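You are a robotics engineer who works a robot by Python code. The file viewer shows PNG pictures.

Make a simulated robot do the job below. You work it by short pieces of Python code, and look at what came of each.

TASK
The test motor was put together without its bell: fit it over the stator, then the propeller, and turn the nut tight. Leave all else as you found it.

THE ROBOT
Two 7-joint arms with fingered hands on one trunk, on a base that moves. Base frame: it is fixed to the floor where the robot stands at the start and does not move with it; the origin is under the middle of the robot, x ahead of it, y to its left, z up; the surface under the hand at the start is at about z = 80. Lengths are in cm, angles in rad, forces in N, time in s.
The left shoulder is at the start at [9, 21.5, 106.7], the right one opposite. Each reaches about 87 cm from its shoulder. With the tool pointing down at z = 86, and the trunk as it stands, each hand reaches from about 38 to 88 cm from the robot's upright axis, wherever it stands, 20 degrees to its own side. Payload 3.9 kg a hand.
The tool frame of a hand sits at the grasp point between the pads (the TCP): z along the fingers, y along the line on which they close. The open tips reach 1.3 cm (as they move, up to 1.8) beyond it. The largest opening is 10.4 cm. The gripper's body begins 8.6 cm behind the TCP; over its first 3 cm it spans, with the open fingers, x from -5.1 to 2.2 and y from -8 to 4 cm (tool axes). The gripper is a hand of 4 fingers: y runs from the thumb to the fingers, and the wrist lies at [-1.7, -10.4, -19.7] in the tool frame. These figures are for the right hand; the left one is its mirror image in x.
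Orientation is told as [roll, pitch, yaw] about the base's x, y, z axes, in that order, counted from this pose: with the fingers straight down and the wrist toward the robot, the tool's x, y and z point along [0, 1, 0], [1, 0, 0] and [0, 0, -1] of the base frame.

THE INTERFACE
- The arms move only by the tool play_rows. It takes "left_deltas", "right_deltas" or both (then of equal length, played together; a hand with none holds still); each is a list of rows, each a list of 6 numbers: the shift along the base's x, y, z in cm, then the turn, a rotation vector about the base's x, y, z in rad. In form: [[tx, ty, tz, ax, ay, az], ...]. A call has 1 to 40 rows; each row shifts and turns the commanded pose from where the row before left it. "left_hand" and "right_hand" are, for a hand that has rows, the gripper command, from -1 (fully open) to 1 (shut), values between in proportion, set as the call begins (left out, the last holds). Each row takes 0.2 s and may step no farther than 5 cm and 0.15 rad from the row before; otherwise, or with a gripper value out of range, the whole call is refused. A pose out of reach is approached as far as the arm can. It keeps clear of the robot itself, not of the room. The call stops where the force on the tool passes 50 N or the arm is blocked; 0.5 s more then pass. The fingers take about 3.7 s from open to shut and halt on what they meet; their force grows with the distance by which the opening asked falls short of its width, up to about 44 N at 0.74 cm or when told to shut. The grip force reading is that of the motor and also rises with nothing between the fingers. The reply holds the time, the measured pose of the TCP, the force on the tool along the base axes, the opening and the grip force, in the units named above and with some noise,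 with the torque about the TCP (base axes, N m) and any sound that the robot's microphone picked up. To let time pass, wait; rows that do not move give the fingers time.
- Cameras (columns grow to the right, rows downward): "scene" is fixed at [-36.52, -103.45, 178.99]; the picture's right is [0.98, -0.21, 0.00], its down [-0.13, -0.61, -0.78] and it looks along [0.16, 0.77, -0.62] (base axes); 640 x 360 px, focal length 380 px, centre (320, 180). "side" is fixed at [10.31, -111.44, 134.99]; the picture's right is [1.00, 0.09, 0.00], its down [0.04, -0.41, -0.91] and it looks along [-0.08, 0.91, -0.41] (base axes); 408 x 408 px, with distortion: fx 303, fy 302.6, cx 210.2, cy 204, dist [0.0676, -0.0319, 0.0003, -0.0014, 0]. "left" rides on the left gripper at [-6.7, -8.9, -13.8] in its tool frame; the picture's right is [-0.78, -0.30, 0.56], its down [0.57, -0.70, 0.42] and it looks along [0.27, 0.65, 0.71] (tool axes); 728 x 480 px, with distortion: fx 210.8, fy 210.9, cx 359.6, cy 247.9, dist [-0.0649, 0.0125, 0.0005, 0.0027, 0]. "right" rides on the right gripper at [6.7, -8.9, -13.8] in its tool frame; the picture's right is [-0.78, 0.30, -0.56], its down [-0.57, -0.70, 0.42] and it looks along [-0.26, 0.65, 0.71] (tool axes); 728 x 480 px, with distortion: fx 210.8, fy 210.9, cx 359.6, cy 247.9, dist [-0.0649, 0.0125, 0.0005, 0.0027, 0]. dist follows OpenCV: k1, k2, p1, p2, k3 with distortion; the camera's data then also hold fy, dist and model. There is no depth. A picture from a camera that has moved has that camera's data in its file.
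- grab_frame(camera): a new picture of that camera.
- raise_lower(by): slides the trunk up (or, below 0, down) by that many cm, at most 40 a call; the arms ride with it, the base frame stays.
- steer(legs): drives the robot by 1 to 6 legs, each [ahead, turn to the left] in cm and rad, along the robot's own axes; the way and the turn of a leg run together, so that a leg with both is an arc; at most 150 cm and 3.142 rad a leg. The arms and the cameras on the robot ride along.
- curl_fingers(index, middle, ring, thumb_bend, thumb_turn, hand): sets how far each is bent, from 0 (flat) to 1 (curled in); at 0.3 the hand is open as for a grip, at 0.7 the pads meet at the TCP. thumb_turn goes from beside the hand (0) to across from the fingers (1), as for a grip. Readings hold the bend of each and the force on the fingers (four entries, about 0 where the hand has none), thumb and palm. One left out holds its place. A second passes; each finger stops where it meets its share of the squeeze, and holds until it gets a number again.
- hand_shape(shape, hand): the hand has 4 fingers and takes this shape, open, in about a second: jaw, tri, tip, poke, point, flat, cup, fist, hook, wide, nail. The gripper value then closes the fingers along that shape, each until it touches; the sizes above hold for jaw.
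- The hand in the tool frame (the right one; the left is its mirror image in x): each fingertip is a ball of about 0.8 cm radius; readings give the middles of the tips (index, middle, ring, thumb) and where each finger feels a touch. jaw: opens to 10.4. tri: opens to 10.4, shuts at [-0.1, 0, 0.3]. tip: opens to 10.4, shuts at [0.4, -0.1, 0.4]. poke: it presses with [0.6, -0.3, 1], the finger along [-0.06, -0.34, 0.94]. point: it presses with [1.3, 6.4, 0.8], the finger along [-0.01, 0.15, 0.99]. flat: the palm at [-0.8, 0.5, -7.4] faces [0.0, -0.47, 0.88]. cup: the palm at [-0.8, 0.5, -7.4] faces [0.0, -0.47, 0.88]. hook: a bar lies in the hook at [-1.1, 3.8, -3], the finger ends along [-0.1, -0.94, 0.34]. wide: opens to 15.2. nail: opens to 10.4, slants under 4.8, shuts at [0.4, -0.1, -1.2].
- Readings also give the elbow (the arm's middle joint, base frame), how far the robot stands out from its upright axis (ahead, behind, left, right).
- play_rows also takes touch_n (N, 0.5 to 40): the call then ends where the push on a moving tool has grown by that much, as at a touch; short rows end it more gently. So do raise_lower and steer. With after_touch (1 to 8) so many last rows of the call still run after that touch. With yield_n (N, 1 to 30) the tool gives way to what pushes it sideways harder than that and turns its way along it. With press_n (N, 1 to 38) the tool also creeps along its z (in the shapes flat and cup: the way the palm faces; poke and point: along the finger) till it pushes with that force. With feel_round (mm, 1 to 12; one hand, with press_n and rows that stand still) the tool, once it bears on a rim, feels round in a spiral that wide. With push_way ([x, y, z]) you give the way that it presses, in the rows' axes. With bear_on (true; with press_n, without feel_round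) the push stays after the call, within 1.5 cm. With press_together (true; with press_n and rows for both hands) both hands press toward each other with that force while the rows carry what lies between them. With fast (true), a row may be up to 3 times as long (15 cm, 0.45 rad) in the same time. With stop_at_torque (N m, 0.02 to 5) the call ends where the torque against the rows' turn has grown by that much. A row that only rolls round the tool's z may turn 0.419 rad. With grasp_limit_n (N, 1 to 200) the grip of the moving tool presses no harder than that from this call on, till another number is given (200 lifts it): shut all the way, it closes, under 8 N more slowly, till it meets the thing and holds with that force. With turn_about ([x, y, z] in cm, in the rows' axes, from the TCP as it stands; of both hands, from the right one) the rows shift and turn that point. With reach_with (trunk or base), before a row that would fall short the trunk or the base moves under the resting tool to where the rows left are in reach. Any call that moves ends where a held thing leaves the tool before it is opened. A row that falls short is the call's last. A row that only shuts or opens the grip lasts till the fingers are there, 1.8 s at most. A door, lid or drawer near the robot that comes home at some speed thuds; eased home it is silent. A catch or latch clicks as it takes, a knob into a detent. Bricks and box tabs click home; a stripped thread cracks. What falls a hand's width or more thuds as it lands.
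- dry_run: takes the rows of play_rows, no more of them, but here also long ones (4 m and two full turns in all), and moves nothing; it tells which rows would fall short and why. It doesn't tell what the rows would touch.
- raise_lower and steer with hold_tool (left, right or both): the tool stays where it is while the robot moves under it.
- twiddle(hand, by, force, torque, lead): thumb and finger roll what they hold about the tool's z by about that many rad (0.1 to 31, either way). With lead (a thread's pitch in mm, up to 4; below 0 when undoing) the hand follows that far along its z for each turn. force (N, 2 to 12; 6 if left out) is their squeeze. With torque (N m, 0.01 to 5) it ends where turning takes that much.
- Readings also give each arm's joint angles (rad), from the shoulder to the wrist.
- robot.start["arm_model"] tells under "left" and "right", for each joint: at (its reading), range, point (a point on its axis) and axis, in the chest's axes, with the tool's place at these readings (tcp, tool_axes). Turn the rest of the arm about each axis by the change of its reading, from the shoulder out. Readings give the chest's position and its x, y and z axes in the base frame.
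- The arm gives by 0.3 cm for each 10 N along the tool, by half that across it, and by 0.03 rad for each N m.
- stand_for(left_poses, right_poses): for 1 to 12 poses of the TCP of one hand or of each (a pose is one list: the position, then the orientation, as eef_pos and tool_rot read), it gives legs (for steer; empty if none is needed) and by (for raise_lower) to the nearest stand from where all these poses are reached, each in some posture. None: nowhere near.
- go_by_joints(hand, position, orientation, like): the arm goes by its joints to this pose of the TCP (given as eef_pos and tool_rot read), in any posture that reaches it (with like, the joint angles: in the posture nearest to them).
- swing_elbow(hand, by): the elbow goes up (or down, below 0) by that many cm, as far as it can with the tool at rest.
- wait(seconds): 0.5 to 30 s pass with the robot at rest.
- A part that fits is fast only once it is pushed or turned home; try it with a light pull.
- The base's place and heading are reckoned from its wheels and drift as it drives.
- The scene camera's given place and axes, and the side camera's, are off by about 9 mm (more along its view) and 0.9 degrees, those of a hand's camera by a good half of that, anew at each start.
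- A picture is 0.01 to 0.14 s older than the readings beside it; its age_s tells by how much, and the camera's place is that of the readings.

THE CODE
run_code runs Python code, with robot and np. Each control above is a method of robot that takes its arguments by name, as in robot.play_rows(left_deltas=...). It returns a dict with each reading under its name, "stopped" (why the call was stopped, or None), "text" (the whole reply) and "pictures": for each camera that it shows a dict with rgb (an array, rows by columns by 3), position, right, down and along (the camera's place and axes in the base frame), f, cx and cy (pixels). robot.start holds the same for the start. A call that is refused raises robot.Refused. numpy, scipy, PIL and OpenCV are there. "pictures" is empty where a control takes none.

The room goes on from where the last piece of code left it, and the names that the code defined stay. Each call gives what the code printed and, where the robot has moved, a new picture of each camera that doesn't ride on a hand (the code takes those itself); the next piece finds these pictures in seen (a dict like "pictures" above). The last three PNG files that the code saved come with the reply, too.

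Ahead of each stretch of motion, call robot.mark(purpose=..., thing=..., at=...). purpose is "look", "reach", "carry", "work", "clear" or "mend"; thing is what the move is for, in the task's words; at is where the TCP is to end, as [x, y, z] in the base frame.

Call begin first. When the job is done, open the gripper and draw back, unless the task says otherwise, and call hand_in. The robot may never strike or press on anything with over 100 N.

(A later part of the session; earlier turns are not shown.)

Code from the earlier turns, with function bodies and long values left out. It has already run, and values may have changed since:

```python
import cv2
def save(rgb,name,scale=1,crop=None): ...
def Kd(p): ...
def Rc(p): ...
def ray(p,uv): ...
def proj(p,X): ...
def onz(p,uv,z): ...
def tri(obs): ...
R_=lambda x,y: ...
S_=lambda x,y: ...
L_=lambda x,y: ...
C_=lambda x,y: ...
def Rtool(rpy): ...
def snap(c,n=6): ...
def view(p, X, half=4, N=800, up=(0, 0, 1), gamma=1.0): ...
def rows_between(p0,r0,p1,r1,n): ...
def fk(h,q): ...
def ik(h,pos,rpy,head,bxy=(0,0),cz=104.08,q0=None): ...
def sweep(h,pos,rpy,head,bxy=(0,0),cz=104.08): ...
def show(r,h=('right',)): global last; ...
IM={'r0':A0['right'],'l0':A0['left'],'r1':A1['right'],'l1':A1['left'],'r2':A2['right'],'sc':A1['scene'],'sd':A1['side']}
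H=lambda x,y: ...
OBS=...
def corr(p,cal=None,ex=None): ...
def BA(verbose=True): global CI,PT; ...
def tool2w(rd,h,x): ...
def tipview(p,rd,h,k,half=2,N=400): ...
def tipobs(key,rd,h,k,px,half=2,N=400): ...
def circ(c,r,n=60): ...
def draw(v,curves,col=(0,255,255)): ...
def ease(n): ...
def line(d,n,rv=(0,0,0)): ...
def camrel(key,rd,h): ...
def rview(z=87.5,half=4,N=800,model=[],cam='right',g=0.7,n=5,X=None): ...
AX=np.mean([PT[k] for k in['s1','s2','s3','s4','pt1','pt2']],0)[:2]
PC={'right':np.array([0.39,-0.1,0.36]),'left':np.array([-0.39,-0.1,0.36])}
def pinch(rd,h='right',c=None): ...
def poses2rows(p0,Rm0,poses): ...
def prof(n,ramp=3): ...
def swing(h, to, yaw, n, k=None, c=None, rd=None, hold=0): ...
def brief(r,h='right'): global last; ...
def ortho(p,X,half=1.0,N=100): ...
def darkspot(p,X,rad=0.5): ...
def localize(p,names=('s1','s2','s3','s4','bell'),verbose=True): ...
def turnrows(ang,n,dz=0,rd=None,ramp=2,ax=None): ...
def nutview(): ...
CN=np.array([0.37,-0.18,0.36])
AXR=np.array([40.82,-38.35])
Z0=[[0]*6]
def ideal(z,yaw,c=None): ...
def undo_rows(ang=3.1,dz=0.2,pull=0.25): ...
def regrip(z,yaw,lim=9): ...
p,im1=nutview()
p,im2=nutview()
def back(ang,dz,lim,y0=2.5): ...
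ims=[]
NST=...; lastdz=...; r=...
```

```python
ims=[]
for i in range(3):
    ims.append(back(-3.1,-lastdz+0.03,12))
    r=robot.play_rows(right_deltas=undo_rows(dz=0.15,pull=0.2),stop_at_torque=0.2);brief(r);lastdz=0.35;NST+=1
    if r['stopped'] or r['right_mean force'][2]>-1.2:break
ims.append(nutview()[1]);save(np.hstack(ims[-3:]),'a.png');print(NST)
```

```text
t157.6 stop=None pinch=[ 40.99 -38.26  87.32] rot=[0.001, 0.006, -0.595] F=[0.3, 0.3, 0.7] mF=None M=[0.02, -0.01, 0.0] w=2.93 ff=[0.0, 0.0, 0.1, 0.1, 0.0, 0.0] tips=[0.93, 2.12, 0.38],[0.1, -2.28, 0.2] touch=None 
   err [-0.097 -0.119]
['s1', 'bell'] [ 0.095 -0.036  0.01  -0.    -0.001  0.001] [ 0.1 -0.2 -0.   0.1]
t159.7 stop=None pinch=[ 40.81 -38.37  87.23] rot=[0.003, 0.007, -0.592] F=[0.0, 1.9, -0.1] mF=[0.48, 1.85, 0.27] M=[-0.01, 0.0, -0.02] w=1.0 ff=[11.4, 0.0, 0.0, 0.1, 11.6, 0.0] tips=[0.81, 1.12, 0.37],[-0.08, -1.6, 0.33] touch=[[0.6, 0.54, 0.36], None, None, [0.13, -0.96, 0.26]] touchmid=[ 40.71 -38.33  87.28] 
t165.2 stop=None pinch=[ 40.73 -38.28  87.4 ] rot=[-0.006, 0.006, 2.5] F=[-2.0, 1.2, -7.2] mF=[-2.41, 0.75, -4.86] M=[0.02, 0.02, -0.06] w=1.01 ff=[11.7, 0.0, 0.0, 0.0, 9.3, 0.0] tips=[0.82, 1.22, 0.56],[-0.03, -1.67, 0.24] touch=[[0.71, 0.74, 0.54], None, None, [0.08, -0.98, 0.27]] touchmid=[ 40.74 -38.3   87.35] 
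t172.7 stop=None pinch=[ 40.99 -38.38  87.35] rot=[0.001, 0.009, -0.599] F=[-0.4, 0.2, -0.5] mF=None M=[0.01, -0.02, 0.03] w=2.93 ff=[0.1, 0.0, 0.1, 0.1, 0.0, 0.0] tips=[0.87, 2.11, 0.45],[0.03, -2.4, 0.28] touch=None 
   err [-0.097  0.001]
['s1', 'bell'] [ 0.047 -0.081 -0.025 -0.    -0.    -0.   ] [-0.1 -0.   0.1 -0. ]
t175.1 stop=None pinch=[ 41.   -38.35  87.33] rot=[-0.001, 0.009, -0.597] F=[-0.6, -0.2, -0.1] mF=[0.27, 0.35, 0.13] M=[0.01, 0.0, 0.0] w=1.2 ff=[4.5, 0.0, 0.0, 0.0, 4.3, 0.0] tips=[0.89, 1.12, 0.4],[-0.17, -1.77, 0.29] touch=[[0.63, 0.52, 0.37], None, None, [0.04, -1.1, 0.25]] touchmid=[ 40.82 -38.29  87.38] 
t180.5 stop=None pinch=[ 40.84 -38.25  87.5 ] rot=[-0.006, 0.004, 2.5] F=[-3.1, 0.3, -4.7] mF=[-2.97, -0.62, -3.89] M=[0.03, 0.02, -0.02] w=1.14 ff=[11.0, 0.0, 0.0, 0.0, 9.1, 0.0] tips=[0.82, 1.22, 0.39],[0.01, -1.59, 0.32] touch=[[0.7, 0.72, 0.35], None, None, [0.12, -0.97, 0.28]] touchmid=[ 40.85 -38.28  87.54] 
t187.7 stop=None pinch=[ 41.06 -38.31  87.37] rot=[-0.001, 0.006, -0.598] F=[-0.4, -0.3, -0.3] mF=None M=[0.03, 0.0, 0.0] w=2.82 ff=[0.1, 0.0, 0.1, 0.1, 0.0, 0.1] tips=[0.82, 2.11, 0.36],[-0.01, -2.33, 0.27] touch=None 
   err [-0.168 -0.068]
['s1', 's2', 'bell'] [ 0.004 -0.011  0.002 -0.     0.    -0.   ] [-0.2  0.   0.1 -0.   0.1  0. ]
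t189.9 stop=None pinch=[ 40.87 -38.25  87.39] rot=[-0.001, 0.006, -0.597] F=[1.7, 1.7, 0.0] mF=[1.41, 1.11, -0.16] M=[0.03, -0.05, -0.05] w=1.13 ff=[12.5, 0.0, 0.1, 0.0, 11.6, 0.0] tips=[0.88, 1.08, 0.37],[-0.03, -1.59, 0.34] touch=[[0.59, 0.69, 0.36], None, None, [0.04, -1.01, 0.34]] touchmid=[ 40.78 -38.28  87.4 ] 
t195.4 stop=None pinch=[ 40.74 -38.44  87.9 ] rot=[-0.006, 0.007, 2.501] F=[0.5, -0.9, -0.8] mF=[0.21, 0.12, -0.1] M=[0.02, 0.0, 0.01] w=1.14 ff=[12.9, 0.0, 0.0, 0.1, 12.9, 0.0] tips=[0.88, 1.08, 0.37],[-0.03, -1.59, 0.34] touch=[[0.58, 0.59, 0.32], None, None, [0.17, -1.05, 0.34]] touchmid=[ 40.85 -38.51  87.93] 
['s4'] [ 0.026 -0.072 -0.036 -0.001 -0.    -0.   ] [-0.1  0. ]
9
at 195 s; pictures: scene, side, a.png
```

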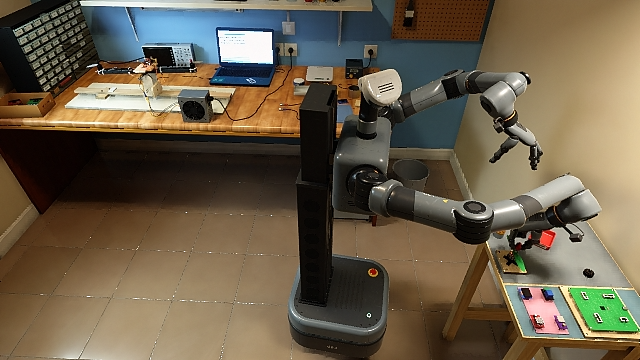

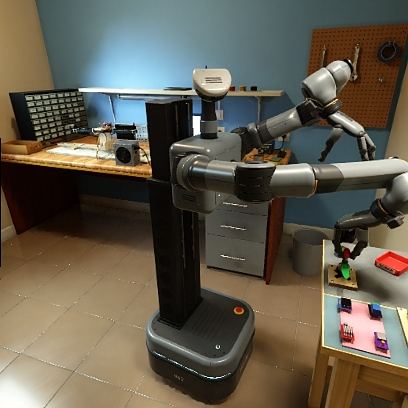

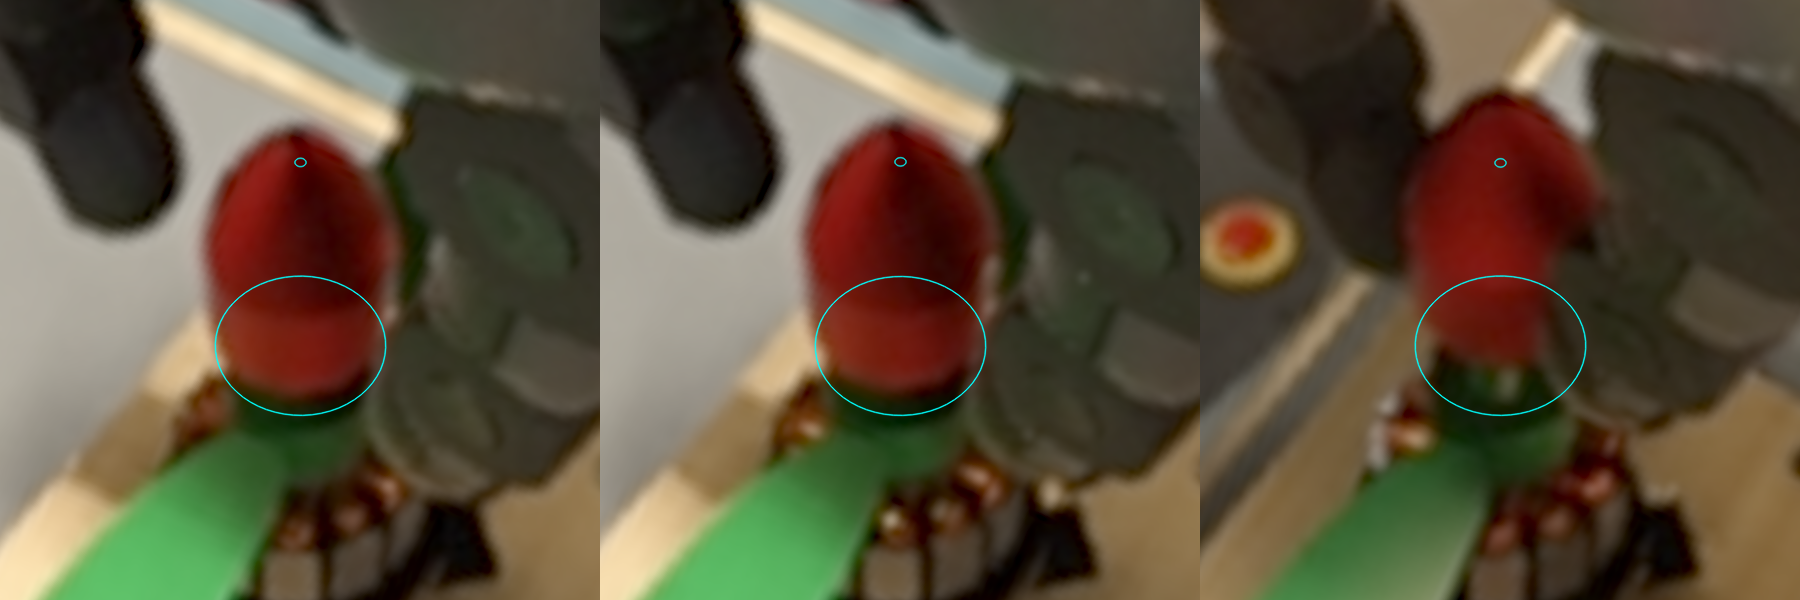

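```python
NUT0=snap('right',6);NUT0['rd']=last
from scipy.interpolate import CubicSpline,PchipInterpolator
def path(h,way,n,c=None,rd=None,ramp=3,wt=None):
    # way: list of [x,y,z,yaw] for the point c of the tool; smooth curve through them
    rd=last if rd is None else rd;c=PC[h] if c is None else np.array(c)
    p0=np.array(rd[h+'_eef_pos']);r0=np.array(rd[h+'_tool_rot'])
    W=np.array([np.r_[pinch(rd,h,c),r0[2]]]+[list(w) for w in way],float)
    d=np.linalg.norm(np.diff(W*[1,1,1,12],axis=0),axis=1)**0.6 if wt is None else np.array(wt,float)
    t=np.r_[0,np.cumsum(d)]/d.sum();f=PchipInterpolator(t,W);poses=[]
    for a in prof(n,ramp):
        w=f(min(a,1));Q=Rtool([r0[0]*(1-a),r0[1]*(1-a),w[3]]);poses.append((w[:3]-Q@c,Q))
    return poses2rows(p0,Rtool(r0),poses)
for yaw in[0.05,-0.1,-0.25,-0.4]:
    rows=path('left',[[*AX,92,yaw],[*AX,85.8,yaw],[*AX,90,yaw],[50,-39,86,yaw],[50,-39,81,yaw]],25)
    print(yaw,robot.dry_run(left_deltas=rows,right_deltas=path('right',[[49,-53,90,1.6]],5)+Z0*20)['text'])
o,u,w=ortho(CI['l1'],[52,-36,79.85],20,800);o=o.clip(0,255).astype(np.uint8)[::-1].copy()
for x in range(35,72,5):cv2.line(o,(int((x-32)*20),0),(int((x-32)*20),799),(0,255,255),1);cv2.putText(o,str(x),(int((x-32)*20),15),0,0.5,(255,255,0))
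for y in range(-55,-16,5):cv2.line(o,(0,int((-16-y)*20)),(799,int((-16-y)*20)),(0,255,255),1);cv2.putText(o,str(y),(0,int((-16-y)*20)),0,0.5,(255,255,0))
save(o,'a.png')
```

```text
0.05 left hand would fall short: row 6, 7, 8, 9, 10, 11, 12, 13, 14, 15, 16, 17, 18, 19, 20, 21, 22, 23, 24, 25 (row 6: the arm would meet the other arm; short by 0.8 cm and 0.017 rad; no clear posture reaches the last pose from here; it does with the base 10.0 cm ahead and 0.0 to the left; it does with the tool turned by [-0.349, -0.384, 0.0] rad about the base axes; with reach_with the robot looks for a place from which the rows are in reach)
right hand would fall short: row 3, 4, 5, 6, 7, 8, 9, 10, 11, 12, 13, 14, 15, 16, 17, 18, 19, 20, 21, 22, 23, 24, 25 (row 3: joint 6 at its end (1 is at the shoulder); short by 2.0 cm and 0.105 rad; no clear posture reaches the last pose from here; it does with the base 10.0 cm ahead and 0.0 to the left; it does with the tool turned by [-0.367, -0.384, 0.0] rad about the base axes; with reach_with the robot looks for a place from which the rows are in reach)
left fingertips at the last pose, as now bent (base frame): [[56.0, -39.5, 81.1], [56.0, -37.2, 81.0], [55.9, -34.8, 81.4], [44.1, -38.9, 81.3]]
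right fingertips at the last pose, as now bent (base frame): [[48.5, -51.7, 89.9], [50.5, -53.0, 96.1], [52.4, -53.0, 96.8], [49.5, -54.3, 90.0]]
-0.1 left hand would fall short: row 6, 7, 8, 9, 10, 11, 12, 13, 14, 15, 16, 17, 18, 19, 20, 21, 22, 23, 24, 25 (row 6: the arm would meet the other arm; short by 0.5 cm and 0.0 rad; no clear posture reaches the last pose from here; it does with the base 10.0 cm ahead and 0.0 to the left; it does with the tool turned by [-0.401, -0.332, 0.0] rad about the base axes; with reach_with the robot looks for a place from which the rows are in reach)
right hand would fall short: row 3, 4, 5, 6, 7, 8, 9, 10, 11, 12, 13, 14, 15, 16, 17, 18, 19, 20, 21, 22, 23, 24, 25 (row 3: joint 6 at its end (1 is at the shoulder); short by 2.0 cm and 0.105 rad; no clear posture reaches the last pose from here; it does with the base 10.0 cm ahead and 0.0 to the left; it does with the tool turned by [-0.367, -0.384, 0.0] rad about the base axes; with reach_with the robot looks for a place from which the rows are in reach)
left fingertips at the last pose, as now bent (base frame): [[55.9, -40.4, 81.1], [56.2, -38.1, 81.0], [56.5, -35.7, 81.4], [44.2, -38.0, 81.3]]
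right fingertips at the last pose, as now bent (base frame): [[48.5, -51.7, 89.9], [50.5, -53.0, 96.1], [52.4, -53.0, 96.8], [49.5, -54.3, 90.0]]
-0.25 left hand would fall short: row 7, 8, 9, 10, 11, 12, 13, 14, 15, 16, 17, 18, 19, 20, 21, 22, 23, 24, 25 (row 7: the arm would meet the other arm; short by 2.2 cm and 0.017 rad; the last pose is in reach with the trunk moved by 20.0 cm; with reach_with the robot looks for a place from which the rows are in reach)
right hand would fall short: row 3, 4, 5, 6, 7, 8, 9, 10, 11, 12, 13, 14, 15, 16, 17, 18, 19, 20, 21, 22, 23, 24, 25 (row 3: joint 6 at its end (1 is at the shoulder); short by 2.0 cm and 0.105 rad; no clear posture reaches the last pose from here; it does with the base 10.0 cm ahead and 0.0 to the left; it does with the tool turned by [-0.367, -0.384, 0.0] rad about the base axes; with reach_with the robot looks for a place from which the rows are in reach)
left fingertips at the last pose, as now bent (base frame): [[55.6, -41.3, 81.1], [56.3, -39.0, 81.0], [56.9, -36.7, 81.4], [44.4, -37.1, 81.3]]
right fingertips at the last pose, as now bent (base frame): [[48.5, -51.7, 89.9], [50.5, -53.0, 96.1], [52.4, -53.0, 96.8], [49.5, -54.3, 90.0]]
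-0.4 left hand would fall short: row 7, 8, 9, 10, 11, 12, 13, 14, 15, 16, 17, 18, 19, 20, 21, 22, 23, 24, 25 (row 7: the arm would meet the other arm; short by 1.4 cm and 0.0 rad; the last pose is in reach with the trunk moved by 15.0 cm; with reach_with the robot looks for a place from which the rows are in reach)
right hand would fall short: row 3, 4, 5, 6, 7, 8, 9, 10, 11, 12, 13, 14, 15, 16, 17, 18, 19, 20, 21, 22, 23, 24, 25 (row 3: joint 6 at its end (1 is at the shoulder); short by 2.0 cm and 0.105 rad; no clear posture reaches the last pose from here; it does with the base 10.0 cm ahead and 0.0 to the left; it does with the tool turned by [-0.367, -0.384, 0.0] rad about the base axes; with reach_with the robot looks for a place from which the rows are in reach)
left fingertips at the last pose, as now bent (base frame): [[55.2, -42.1, 81.1], [56.2, -40.0, 81.0], [57.1, -37.8, 81.4], [44.7, -36.3, 81.3]]
right fingertips at the last pose, as now bent (base frame): [[48.5, -51.7, 89.9], [50.5, -53.0, 96.1], [52.4, -53.0, 96.8], [49.5, -54.3, 90.0]]
at 195 s; pictures: scene, side, a.png
```

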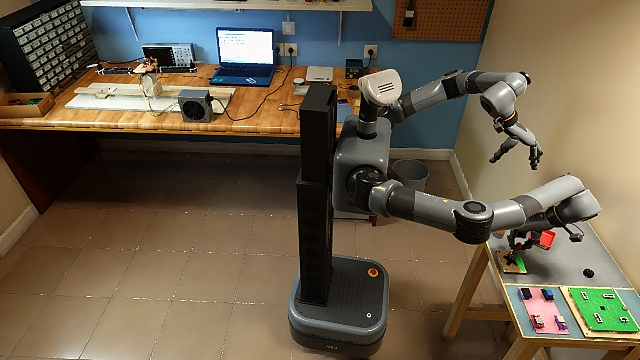

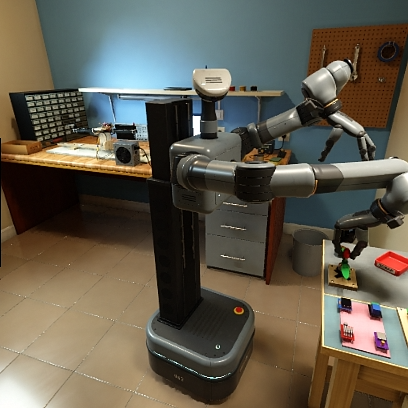

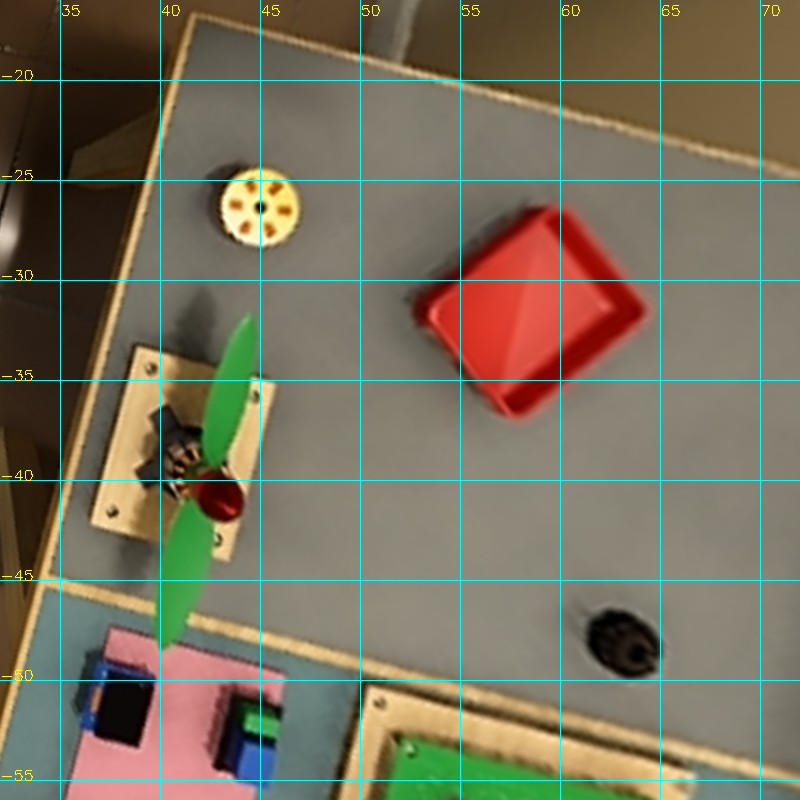

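```python
def dr(**k):
    t=robot.dry_run(**k)['text'];return ' | '.join(l[:230] for l in t.split('\n') if 'fingertips' not in l)
for park in[[44,-57,91,1.2],[42,-60,91,1.0],[40,-64,91,0.9]]:
    rr=path('right',[[40.8,-38.4,90.5,2.4],park],10)
    print(park,dr(right_deltas=rr))
    for yaw in[-0.1,-0.3,-0.5]:
        rows=path('left',[[*AX,92,yaw],[*AX,85.8,yaw],[*AX,90,yaw],[49.5,-39,86,yaw],[49.5,-39,81,yaw]],20)
        print('  ',yaw,dr(left_deltas=Z0*10+rows,right_deltas=rr+Z0*20))
```

```text
[44, -57, 91, 1.2] every row is in reach
   -0.1 every row is in reach
   -0.3 every row is in reach
   -0.5 every row is in reach
[42, -60, 91, 1.0] every row is in reach
   -0.1 every row is in reach
   -0.3 every row is in reach
   -0.5 every row is in reach
[40, -64, 91, 0.9] every row is in reach
   -0.1 every row is in reach
   -0.3 every row is in reach
   -0.5 every row is in reach
at 195 s; pictures: scene, side
```

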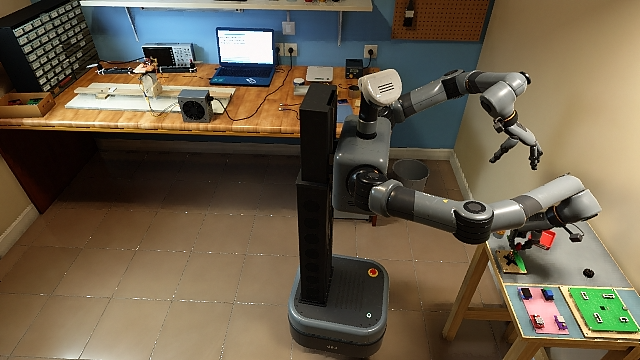

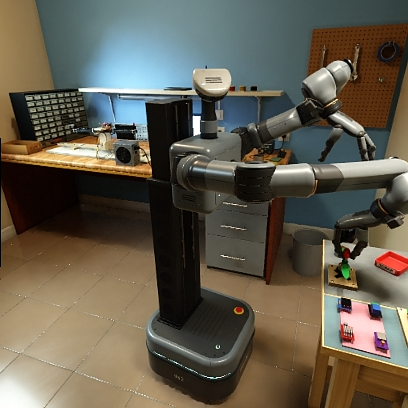

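```python
robot.mark(purpose='carry',thing='nut',at=[44.3,-57.1,91.4])
def shifted(rd,h,d):
    q=dict(rd);q[h+'_eef_pos']=np.array(rd[h+'_eef_pos'])+d;return q
up=[[0,0,0.3,0,0,0],[0,0,0.55,0,0,0],[0,0,0.75,0,0,0]]
RPARK=up+path('right',[[41.0,-39.5,90.7,2.38],[44,-57,91,1.2]],13,rd=shifted(last,'right',[0,0,1.6]),wt=[1,6])
r=robot.play_rows(right_deltas=RPARK);brief(r)
robot.mark(purpose='reach',thing='propeller',at=[41.05,-38.0,86.1])
r=robot.hand_shape(shape='tip',hand='left');brief(r,'left')
B0={c:snap(c) for c in['left','right']}
for c in B0:B0[c]['rd']=last
save(B0['right']['rgb'],'r.png',2)
def two(B,z=85.5,half=4,model=[],X=None,N=650,g=0.7):
    out=[]
    for c in B:
        q=localize(B[c]) if c in('left','right') else corr(B[c]);B[c]['q']=q
        v=view(q,[*AX,z] if X is None else X,half,N,gamma=g);B[c]['v']=v
        out.append(draw(v,[circ([*AX,zz] if np.isscalar(zz) else zz,rr) for zz,rr in model]))
    return np.hstack(out)
save(two(B0,model=[(86.25,0.75),(86.7,0.25)]),'a.png')
```

```text
Traceback (most recent call last):
  File "code37", line 7, in <module>
    r=robot.play_rows(right_deltas=RPARK);brief(r)
Refused: row 13 steps farther than a row can; nothing moved
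at 195 s; pictures: scene, side
```

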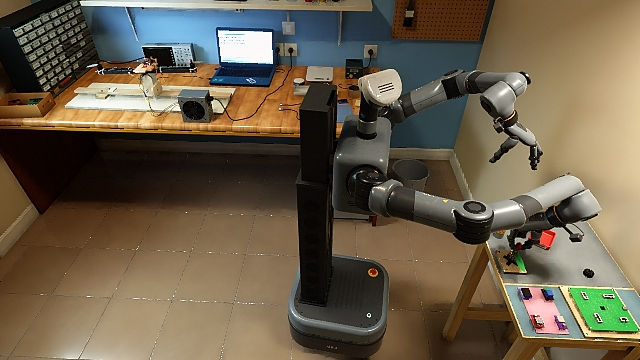

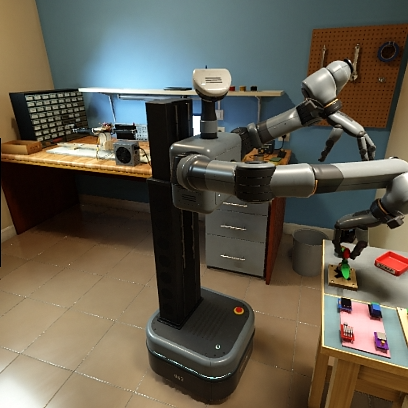

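```python
RPARK=up+path('right',[[41.0,-39.5,90.7,2.38],[44,-57,91,1.2]],15,rd=shifted(last,'right',[0,0,1.6]),wt=[1,6])
r=robot.play_rows(right_deltas=RPARK);brief(r)
robot.mark(purpose='reach',thing='propeller',at=[41.05,-38.0,86.1])
r=robot.hand_shape(shape='tip',hand='left');brief(r,'left')
B0={c:snap(c) for c in['left','right']}
for c in B0:B0[c]['rd']=last
save(B0['right']['rgb'],'r.png',2)
def two(B,z=85.5,half=4,model=[],X=None,N=650,g=0.7):
    out=[]
    for c in B:
        q=localize(B[c]) if c in('left','right') else corr(B[c]);B[c]['q']=q
        v=view(q,[*AX,z] if X is None else X,half,N,gamma=g);B[c]['v']=v
        out.append(draw(v,[circ([*AX,zz] if np.isscalar(zz) else zz,rr) for zz,rr in model]))
    return np.hstack(out)
def both(cs=('left','right'),n=5):
    B={c:snap(c,n) for c in cs}
    for c in B:B[c]['rd']=last
    return B
save(two(B0,model=[(86.25,0.75),(86.7,0.25)]),'a.png')
```

```text
t199.7 stop=None pinch=[ 43.83 -56.68  91.01] rot=[0.003, 0.0, 1.205] F=[0.0, 0.9, -0.5] mF=None M=[0.02, -0.01, -0.02] w=1.14 ff=[12.9, 0.0, 0.1, 0.1, 12.8, 0.0] tips=[0.88, 1.08, 0.37],[-0.03, -1.59, 0.34] touch=[[0.68, 0.62, 0.42], None, None, [0.1, -1.02, 0.29]] touchmid=[ 43.79 -56.78  91.02] 
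t200.6 stop=None pinch=[ 41.13 -23.19 109.43] rot=[0.0, -0.001, -0.407] F=[-0.2, 0.3, 0.3] mF=None M=[-0.01, 0.0, 0.01] w=9.82 ff=[0.2, 0.0, 0.0, 0.1, 0.0, 0.0] tips=[-1.12, 5.77, 0.29],[-0.01, -5.97, 0.16] touch=None 
['s1', 's2', 'bell'] [ 0.007 -0.035 -0.006 -0.001 -0.    -0.   ] [-0.1  0.1 -0.  -0.1  0.2 -0.1]
['s1', 's2', 's3', 's4', 'bell'] [ 0.082 -0.048 -0.044 -0.001 -0.001  0.   ] [ 0.   0.   0.3  0.1  0.1  0.1 -0.1  0.2 -0.4 -0.5]
at 201 s; pictures: scene, side, r.png, a.png
```

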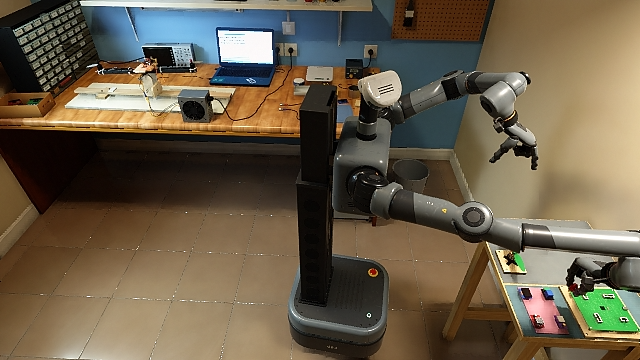

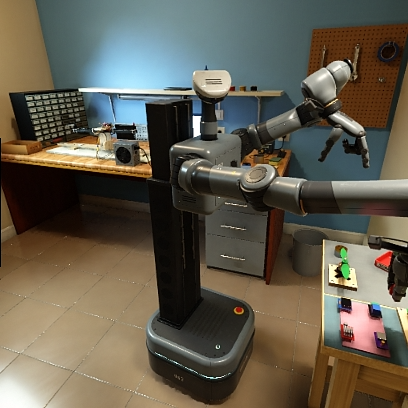

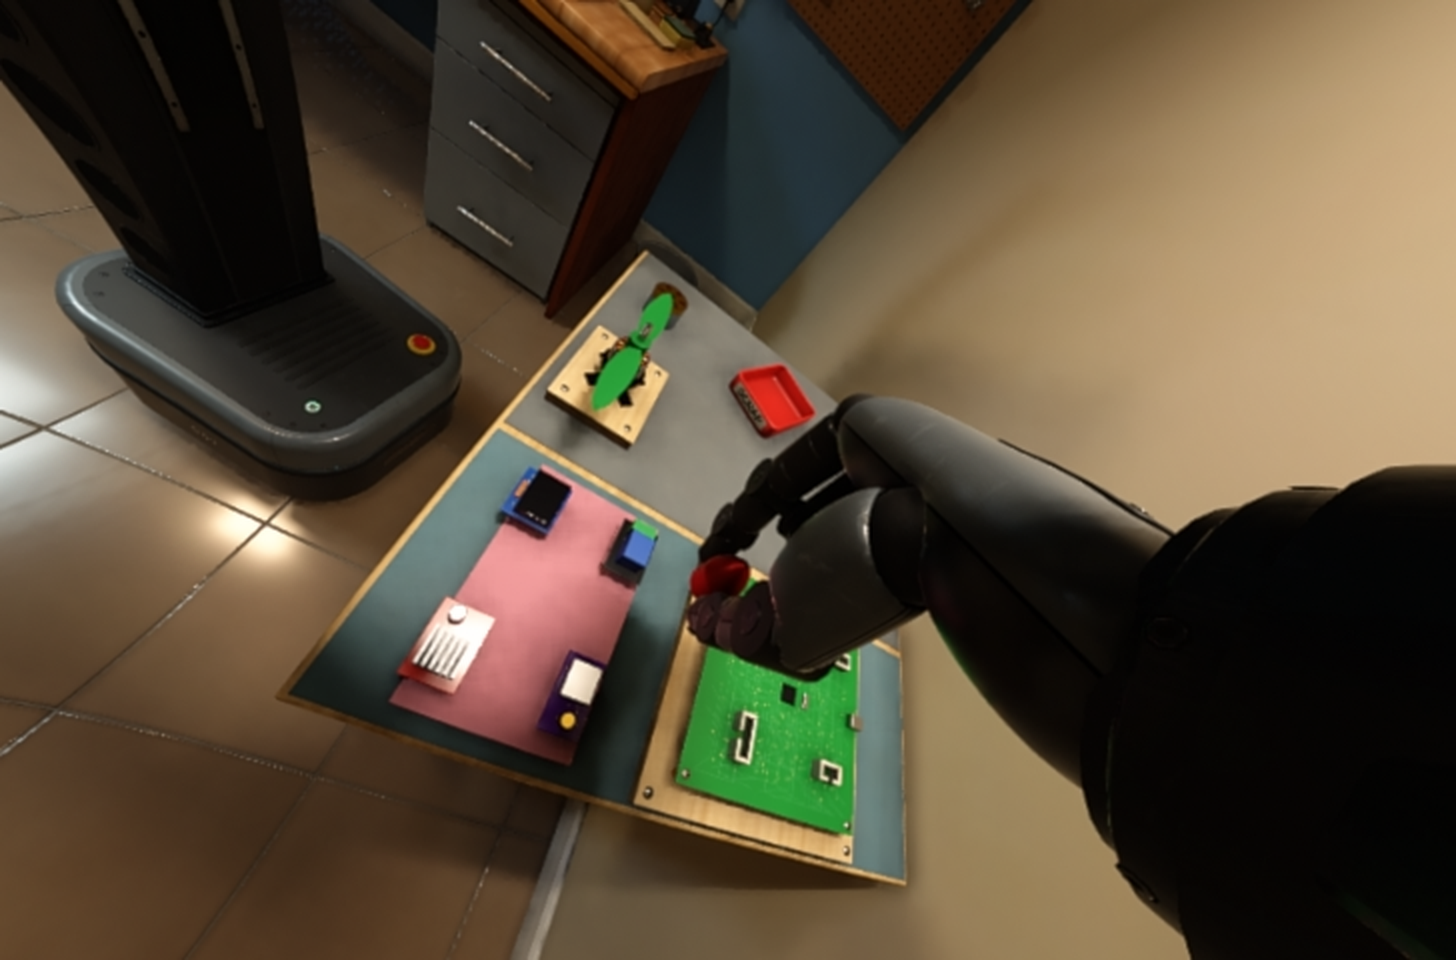

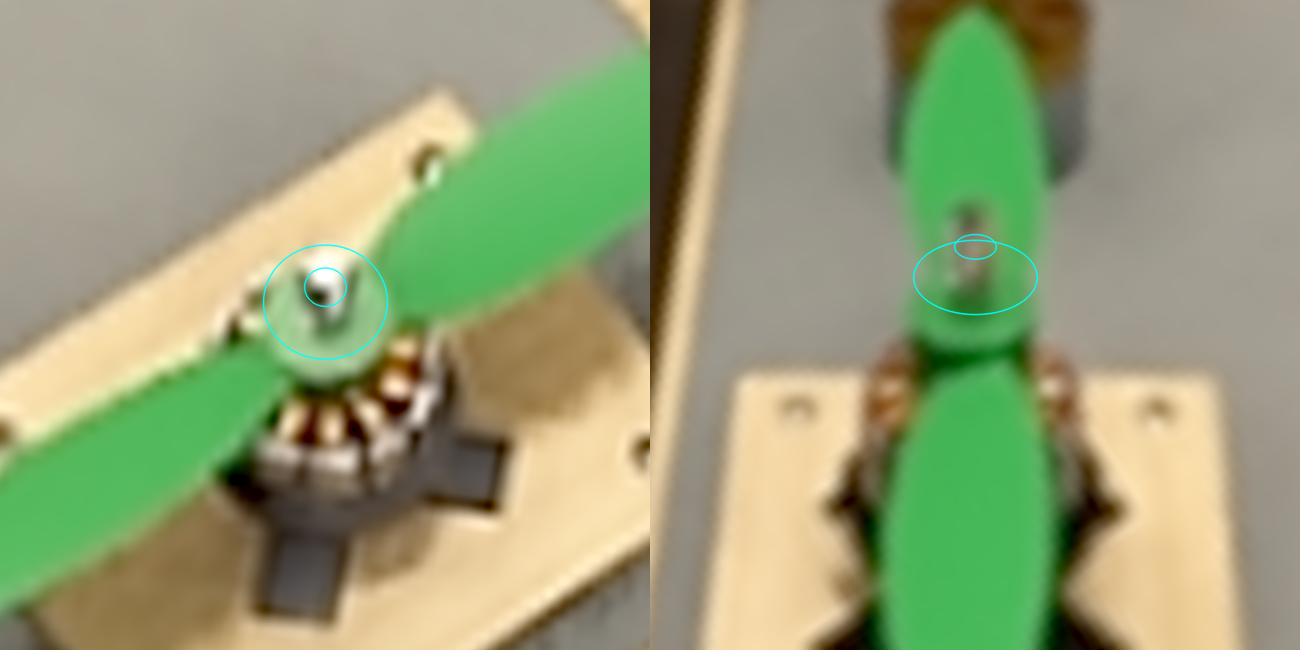

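```python
CL=np.array([-0.39,-0.17,0.36]);YL=-0.1
rows=path('left',[[41,-36,97,-0.15],[*AX,89.5,YL]],15,c=CL)
r=robot.play_rows(left_deltas=rows,left_hand=0.42);brief(r,'left');print(r['left_joint angles'],pinch(r,'left',CL))
B1=both()
save(two(B1,z=86.5,model=[(85.7,0.75),(87.1,0.25)]),'a.png');save(B1['left']['rgb'],'l.png',2)
```

```text
t204.1 stop=None pinch=[ 40.83 -38.41  89.44] rot=[0.001, 0.002, -0.102] F=[1.1, 0.1, -0.3] mF=None M=[0.02, 0.01, -0.06] w=2.68 ff=[0.1, 0.1, 0.1, 0.1, 0.0, 0.1] tips=[-0.89, 2.25, 0.46],[0.05, -2.34, 0.28] touch=None 
[1.799, 0.182, -1.297, 1.04, -2.03, 1.581, -1.632] [ 40.76 -38.4   89.44]
['s1', 's2'] [ 0.145  0.004  0.014  0.    -0.001 -0.001] [-0.1 -0.4  0.   0.1]
['s1', 's2', 's3', 's4', 'bell'] [ 0.093 -0.053 -0.029 -0.001 -0.001 -0.   ] [ 0.4  0.1  0.   0.1 -0.1  0.   0.1  0.3 -0.6 -0.6]
at 204 s; pictures: scene, side, a.png, l.png
```

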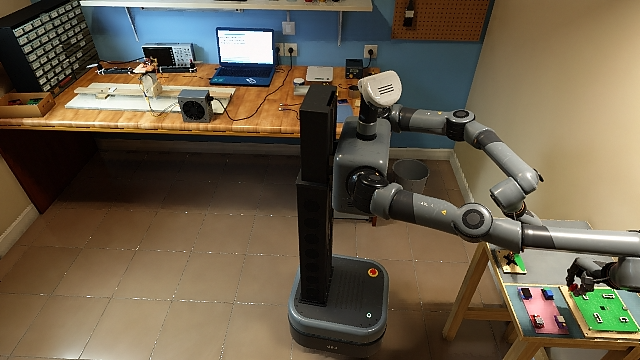

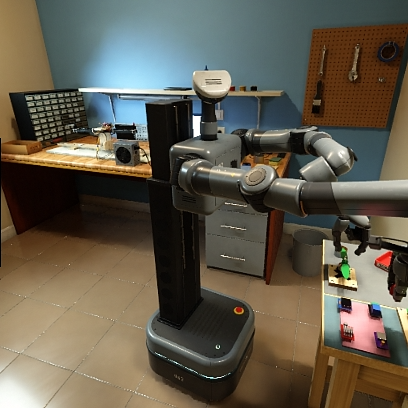

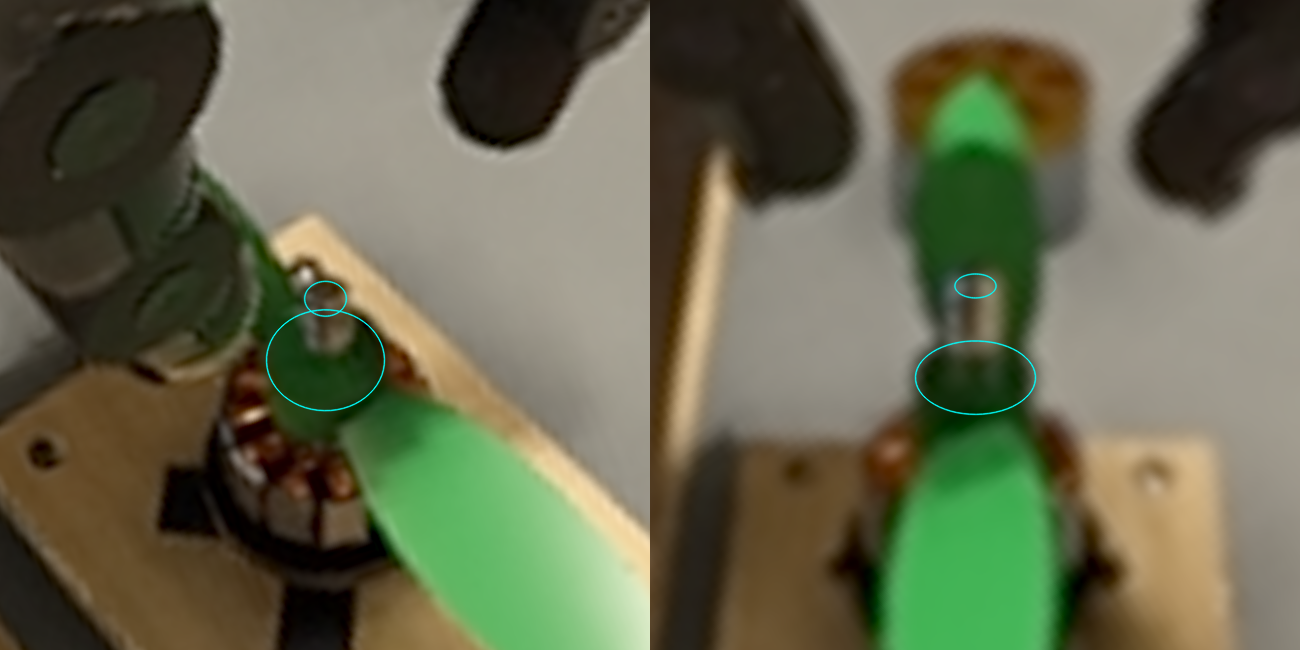

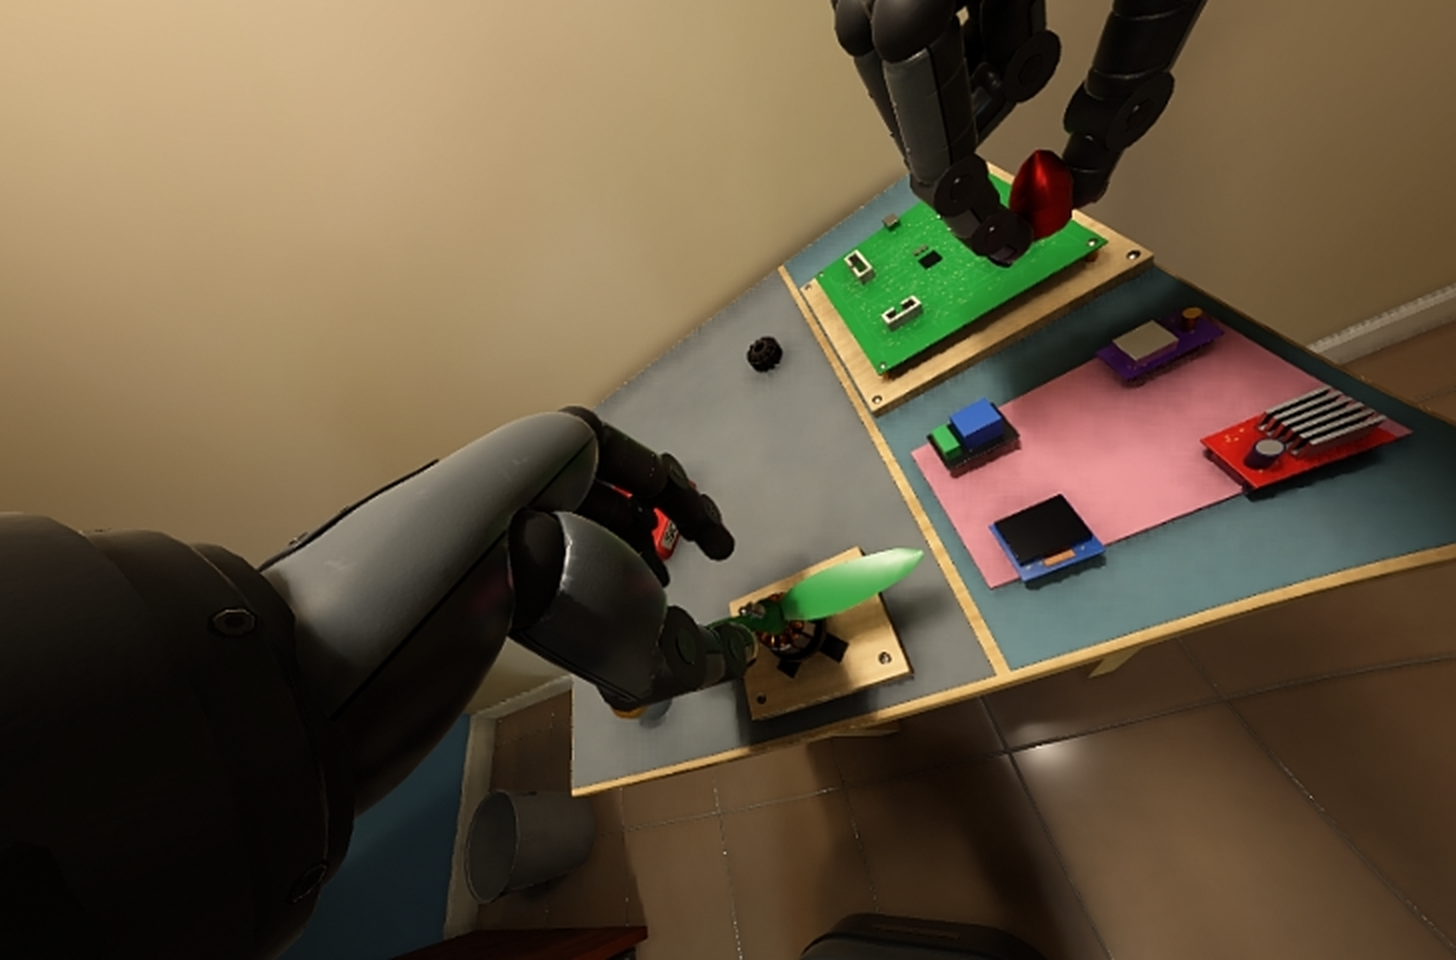

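```python
IM['lB']=B1['left'];IM['rB']=B0['right']
for k,B in(('lB',B1['left']),('rB',B0['right'])):
    for n,uv in B['q']['ob'].items():
        if not(k=='rB' and n=='bell'):OBS[n][k]=uv
for k in['r4','r2','r3','r0','l1']:
    if k=='r0':continue
    for n,uv in localize(IM[k])['ob'].items():OBS[n][k]=uv
OBS['T1'].update(lB=H(572,796),rB=H(646,250),r4=H(129,437));OBS['T2']['r4']=H(625,194);OBS['T3'].update(rB=H(277,697),r4=H(933,882));OBS['pt2'].update(lB=H(924,553),rB=H(596,409));OBS['pt1'].update(r4=H(548,496))
OBS['f2'].update(lB=H(1005,750),rB=H(267,523));OBS['f1'].update(lB=H(720,815),r4=H(50,554))
OBS['p1']=dict(lB=H(877,400),l1=H(971,403),r0=H(669,520),r1=H(565,275))
OBS['p2']=dict(lB=H(1133,254),l1=H(1086,301),rB=H(648,792))
BA(True)
AX=np.mean([PT[k] for k in['s1','s2','s3','s4']],0)[:2];print(AX)
```

```text
['s1', 's2', 'bell'] [ 0.003 -0.026  0.052 -0.001 -0.     0.   ] [-0.  -0.   0.2  0.  -0.   0. ]
['s1', 's2', 'bell'] [ 0.017  0.011 -0.008  0.    -0.    -0.   ] [-0.4 -0.1  0.1  0.   0.1  0. ]
['s1', 's2', 'bell'] [-0.01   0.043 -0.021  0.     0.     0.001] [-0.2 -0.   0.1 -0.1 -0.   0.1]
['s1', 's2', 'bell'] [ 0.003 -0.037 -0.013 -0.001 -0.     0.   ] [ 0.   0.1 -0.1 -0.1  0.2 -0.1]
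left [ 0.212 -0.65   0.044 -0.011 -0.003  0.003] +- [0.055 0.062 0.082 0.002 0.002 0.002]
right [-0.195 -0.044 -0.054  0.001 -0.005 -0.014] +- [0.047 0.047 0.067 0.001 0.001 0.002]
scene [ 0.182 -0.548  0.749 -0.013  0.002  0.   ] +- [0.468 0.598 0.603 0.005 0.004 0.005]
side [-0.707  0.099  0.198 -0.001  0.007  0.011] +- [0.551 0.502 0.575 0.005 0.004 0.009]
drift [ 0.06  -0.053 -0.008]
T1 [ 41.49 -16.65  79.73] [0.05 0.05 0.09] {'r0': (-0.3, 0.1), 'l0': (0.2, -1.0), 'r1': (-0.2, 0.9), 'l1': (-0.1, 0.6), 'r2': (-0.3, 0.1), 'sd': (-0.0, 0.0), 'r3': (0.2, -0.3), 'lB': (0.2, 0.2), 'rB': (0.2, -0.3), 'r4': (0.2, -0.2)}
T2 [ 80.04 -26.85  79.71] [0.14 0.09 0.1 ] {'r0': (-1.2, -0.6), 'l0': (0.4, 0.3), 'r1': (0.7, -0.6), 'r2': (0.2, 0.3), 'sc': (0.2, 0.3), 'r3': (0.4, -0.2), 'r4': (-0.3, -0.1)}
T3 [ 29.55 -61.8   79.73] [0.05 0.05 0.09] {'r0': (-0.0, 0.1), 'r1': (0.3, 0.4), 'l1': (-0.1, -0.5), 'r2': (-0.5, 0.2), 'sc': (0.5, -0.4), 'r3': (-0.3, 0.1), 'r9': (0.0, -0.1), 'rB': (0.1, 0.0), 'r4': (-0.0, -0.2)}
bell [ 44.08 -26.39  82.47] [0.05 0.04 0.09] {'r0': (0.1, -0.0), 'l0': (-0.1, 0.0), 'r1': (-0.1, -0.1), 'l1': (0.3, -0.1), 'r2': (0.1, -0.0), 'sd': (0.5, -0.3), 'r3': (-0.2, 0.1), 'r4': (0.0, 0.1)}
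s1 [ 39.23 -34.2   81.12] [0.03 0.04 0.08] {'r0': (0.2, -0.1), 'r1': (0.1, -0.4), 'l1': (0.1, 0.0), 'r2': (-0.3, -0.1), 'sd': (-0.0, 0.2), 'sc': (-0.1, 0.3), 'r3': (-0.3, 0.1), 'r5': (0.0, 0.1), 'lB': (0.1, -0.3), 'rB': (-0.1, -0.2), 'r4': (0.1, 0.2)}
s2 [ 37.39 -41.14  81.11] [0.03 0.03 0.09] {'r0': (-0.1, -0.3), 'r1': (0.1, 0.3), 'l1': (-0.2, -0.1), 'r2': (-0.0, -0.0), 'sd': (0.2, 0.1), 'r3': (-0.1, -0.1), 'r5': (0.0, 0.0), 'lB': (0.1, 0.2), 'rB': (0.1, -0.1), 'r4': (0.2, 0.3)}
s3 [ 42.39 -42.46  81.11] [0.04 0.04 0.09] {'r1': (0.5, -0.2), 'l1': (0.7, 0.1), 'sd': (-0.1, 0.3), 'r5': (0.1, 0.0), 'r9': (0.3, 0.1), 'rB': (-0.1, 0.0)}
s4 [ 44.21 -35.55  81.12] [0.04 0.04 0.09] {'l0': (-0.1, 0.0), 'r1': (-0.3, -0.4), 'l1': (0.1, -0.3), 'r2': (0.0, -0.2), 'sd': (-0.1, 0.0), 'r9': (-0.5, -0.1), 'rB': (-0.2, -0.1)}
pt1 [ 42.77 -31.    85.33] [0.04 0.04 0.09] {'r0': (0.3, 0.4), 'l0': (0.0, 0.4), 'r1': (-0.2, 0.0), 'l1': (-0.0, 1.1), 'r2': (0.4, -0.6), 'sc': (-0.2, -0.6), 'r3': (0.2, 0.1), 'r4': (-0.1, -0.1)}
pt2 [ 38.85 -45.68  85.4 ] [0.04 0.03 0.09] {'r0': (0.1, 0.0), 'r1': (0.0, -0.0), 'l1': (-0.4, -0.7), 'sc': (-0.4, 0.3), 'sd': (-0.3, -0.4), 'r5': (-0.1, -0.2), 'lB': (-0.3, -0.0), 'rB': (-0.3, 0.4)}
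f1 [48.45 26.55 -0.08] [0.19 0.18 0.2 ] {'r0': (0.4, -0.5), 'r2': (0.3, 0.6), 'l0': (0.1, 0.0), 'r3': (-0.1, 0.6), 'lB': (-0.7, -0.8), 'r4': (-0.3, -0.1)}
f2 [ 31.11 -37.47   0.08] [0.18 0.14 0.2 ] {'r0': (-0.5, 1.0), 'r1': (0.2, -0.7), 'l1': (-1.6, 0.2), 'lB': (0.6, 1.4), 'rB': (81.2, 35.9)}
p1 [ 50.35 -50.51  80.94] [0.12 0.07 0.16] {'lB': (-0.2, -0.2), 'l1': (0.2, -0.2), 'r0': (0.1, -0.1), 'r1': (-0.5, 0.4)}
p2 [ 46.42 -65.15  81.04] [0.08 0.07 0.12] {'lB': (-0.0, -0.1), 'l1': (-0.0, 0.1), 'rB': (-0.0, -0.0)}
r0 [-0.005  0.002  0.019  0.     0.     0.   ]
l0 [ 0.008 -0.005 -0.088  0.     0.    -0.   ]
r1 [-0.029 -0.013  0.022 -0.001 -0.003  0.   ]
l1 [-0.015 -0.044  0.049 -0.    -0.001  0.001]
r2 [ 0.043  0.055 -0.021 -0.001  0.001 -0.001]
sc [ 0.002  0.004  0.001 -0.     0.    -0.   ]
sd [-0.005  0.    -0.001 -0.     0.    -0.   ]
r3 [-0.004  0.035 -0.025  0.001  0.001 -0.   ]
r5 [-0.024  0.038  0.009  0.     0.    -0.   ]
r4 [-0.008 -0.053  0.025  0.002  0.     0.001]
r9 [-0.017  0.    -0.025 -0.     0.    -0.   ]
lB [ 0.067  0.006  0.042 -0.     0.    -0.001]
rB [-0.003 -0.025 -0.019 -0.001 -0.004  0.   ]
[ 40.805 -38.341]
at 204 s; pictures: none, as the robot has not moved
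```

```python
del OBS['f2']['rB'];BA(False)
AX=np.mean([PT[k] for k in['s1','s2','s3','s4']],0)[:2];print(AX)
def sph(v,X,r):
    a=np.array(X)-v['position'];a/=np.linalg.norm(a);e1=np.cross(a,[0,0,1]);e1/=np.linalg.norm(e1);e2=np.cross(a,e1);t=np.linspace(0,6.284,50)[:,None]
    return np.array(X)+r*(np.cos(t)*e1+np.sin(t)*e2)
two(B1,z=87.5,half=5)
out=[];out2=[]
def circt(rd,h,c,r):
    return tool2w(rd,h,circ(c,r))
for c in B1:
    v=B1[c]['v'];out.append(draw(v,[sph(v,tool2w(last,'left',last['left_fingertips'][k]),0.68) for k in(0,3)]+[circ([*AX,85.7],0.75),circ([*AX,84.7],0.75),circ([*AX,87.2],0.3)]))
    v=view(B1[c]['q'],pinch(last),2.5,650,gamma=0.6);out2.append(draw(v,[sph(v,tool2w(last,'right',last['right_fingertips'][k]),0.68) for k in(0,3)]+[circt(last,'right',[0.37,-0.2,z],r) for z,r in[(1.1,0.88),(-0.2,0.88),(-1.8,0.05)]]))
save(np.vstack([np.hstack(out),np.hstack(out2)]),'a.png')
```

```text
left [ 0.257 -0.612 -0.024 -0.008 -0.006  0.003] +- [0.055 0.062 0.081 0.002 0.002 0.002]
right [-0.185 -0.004 -0.076  0.003 -0.004 -0.012] +- [0.047 0.047 0.066 0.001 0.001 0.001]
scene [-0.002 -0.545  0.872 -0.013  0.004  0.   ] +- [0.469 0.598 0.625 0.005 0.004 0.005]
side [-0.732  0.1    0.257  0.     0.008  0.012] +- [0.555 0.501 0.576 0.005 0.005 0.009]
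drift [ 0.001 -0.079 -0.007]
T1 [ 41.51 -16.7   79.81] [0.05 0.05 0.09] 
T2 [ 80.14 -26.9   79.81] [0.14 0.09 0.09] 
T3 [ 29.54 -61.76  79.81] [0.05 0.05 0.09] 
bell [ 44.08 -26.43  82.55] [0.05 0.04 0.09] 
s1 [ 39.23 -34.23  81.19] [0.03 0.03 0.08] 
s2 [ 37.39 -41.16  81.19] [0.03 0.03 0.08] 
s3 [ 42.38 -42.48  81.19] [0.04 0.04 0.09] 
s4 [ 44.21 -35.58  81.19] [0.04 0.04 0.09] 
pt1 [ 42.76 -31.03  85.4 ] [0.04 0.04 0.09] 
pt2 [ 38.84 -45.69  85.45] [0.04 0.03 0.09] 
f1 [48.76 26.57 -0.07] [0.19 0.18 0.2 ] 
f2 [ 31.6  -37.47  -0.06] [0.17 0.13 0.2 ] 
p1 [ 50.33 -50.53  81.04] [0.12 0.07 0.16] 
p2 [ 46.34 -65.11  81.15] [0.07 0.07 0.12] 
[ 40.801 -38.359]
['s1', 's2'] [ 0.064  0.011  0.012  0.    -0.001 -0.001] [-0.1 -0.3  0.   0.2]
['s1', 's2', 's3', 's4', 'bell'] [ 0.052 -0.028 -0.004 -0.    -0.001 -0.   ] [ 0.5  0.   0.   0.1 -0.1  0.1  0.2  0.1 -0.5 -0.6]
at 204 s; pictures: a.png
```

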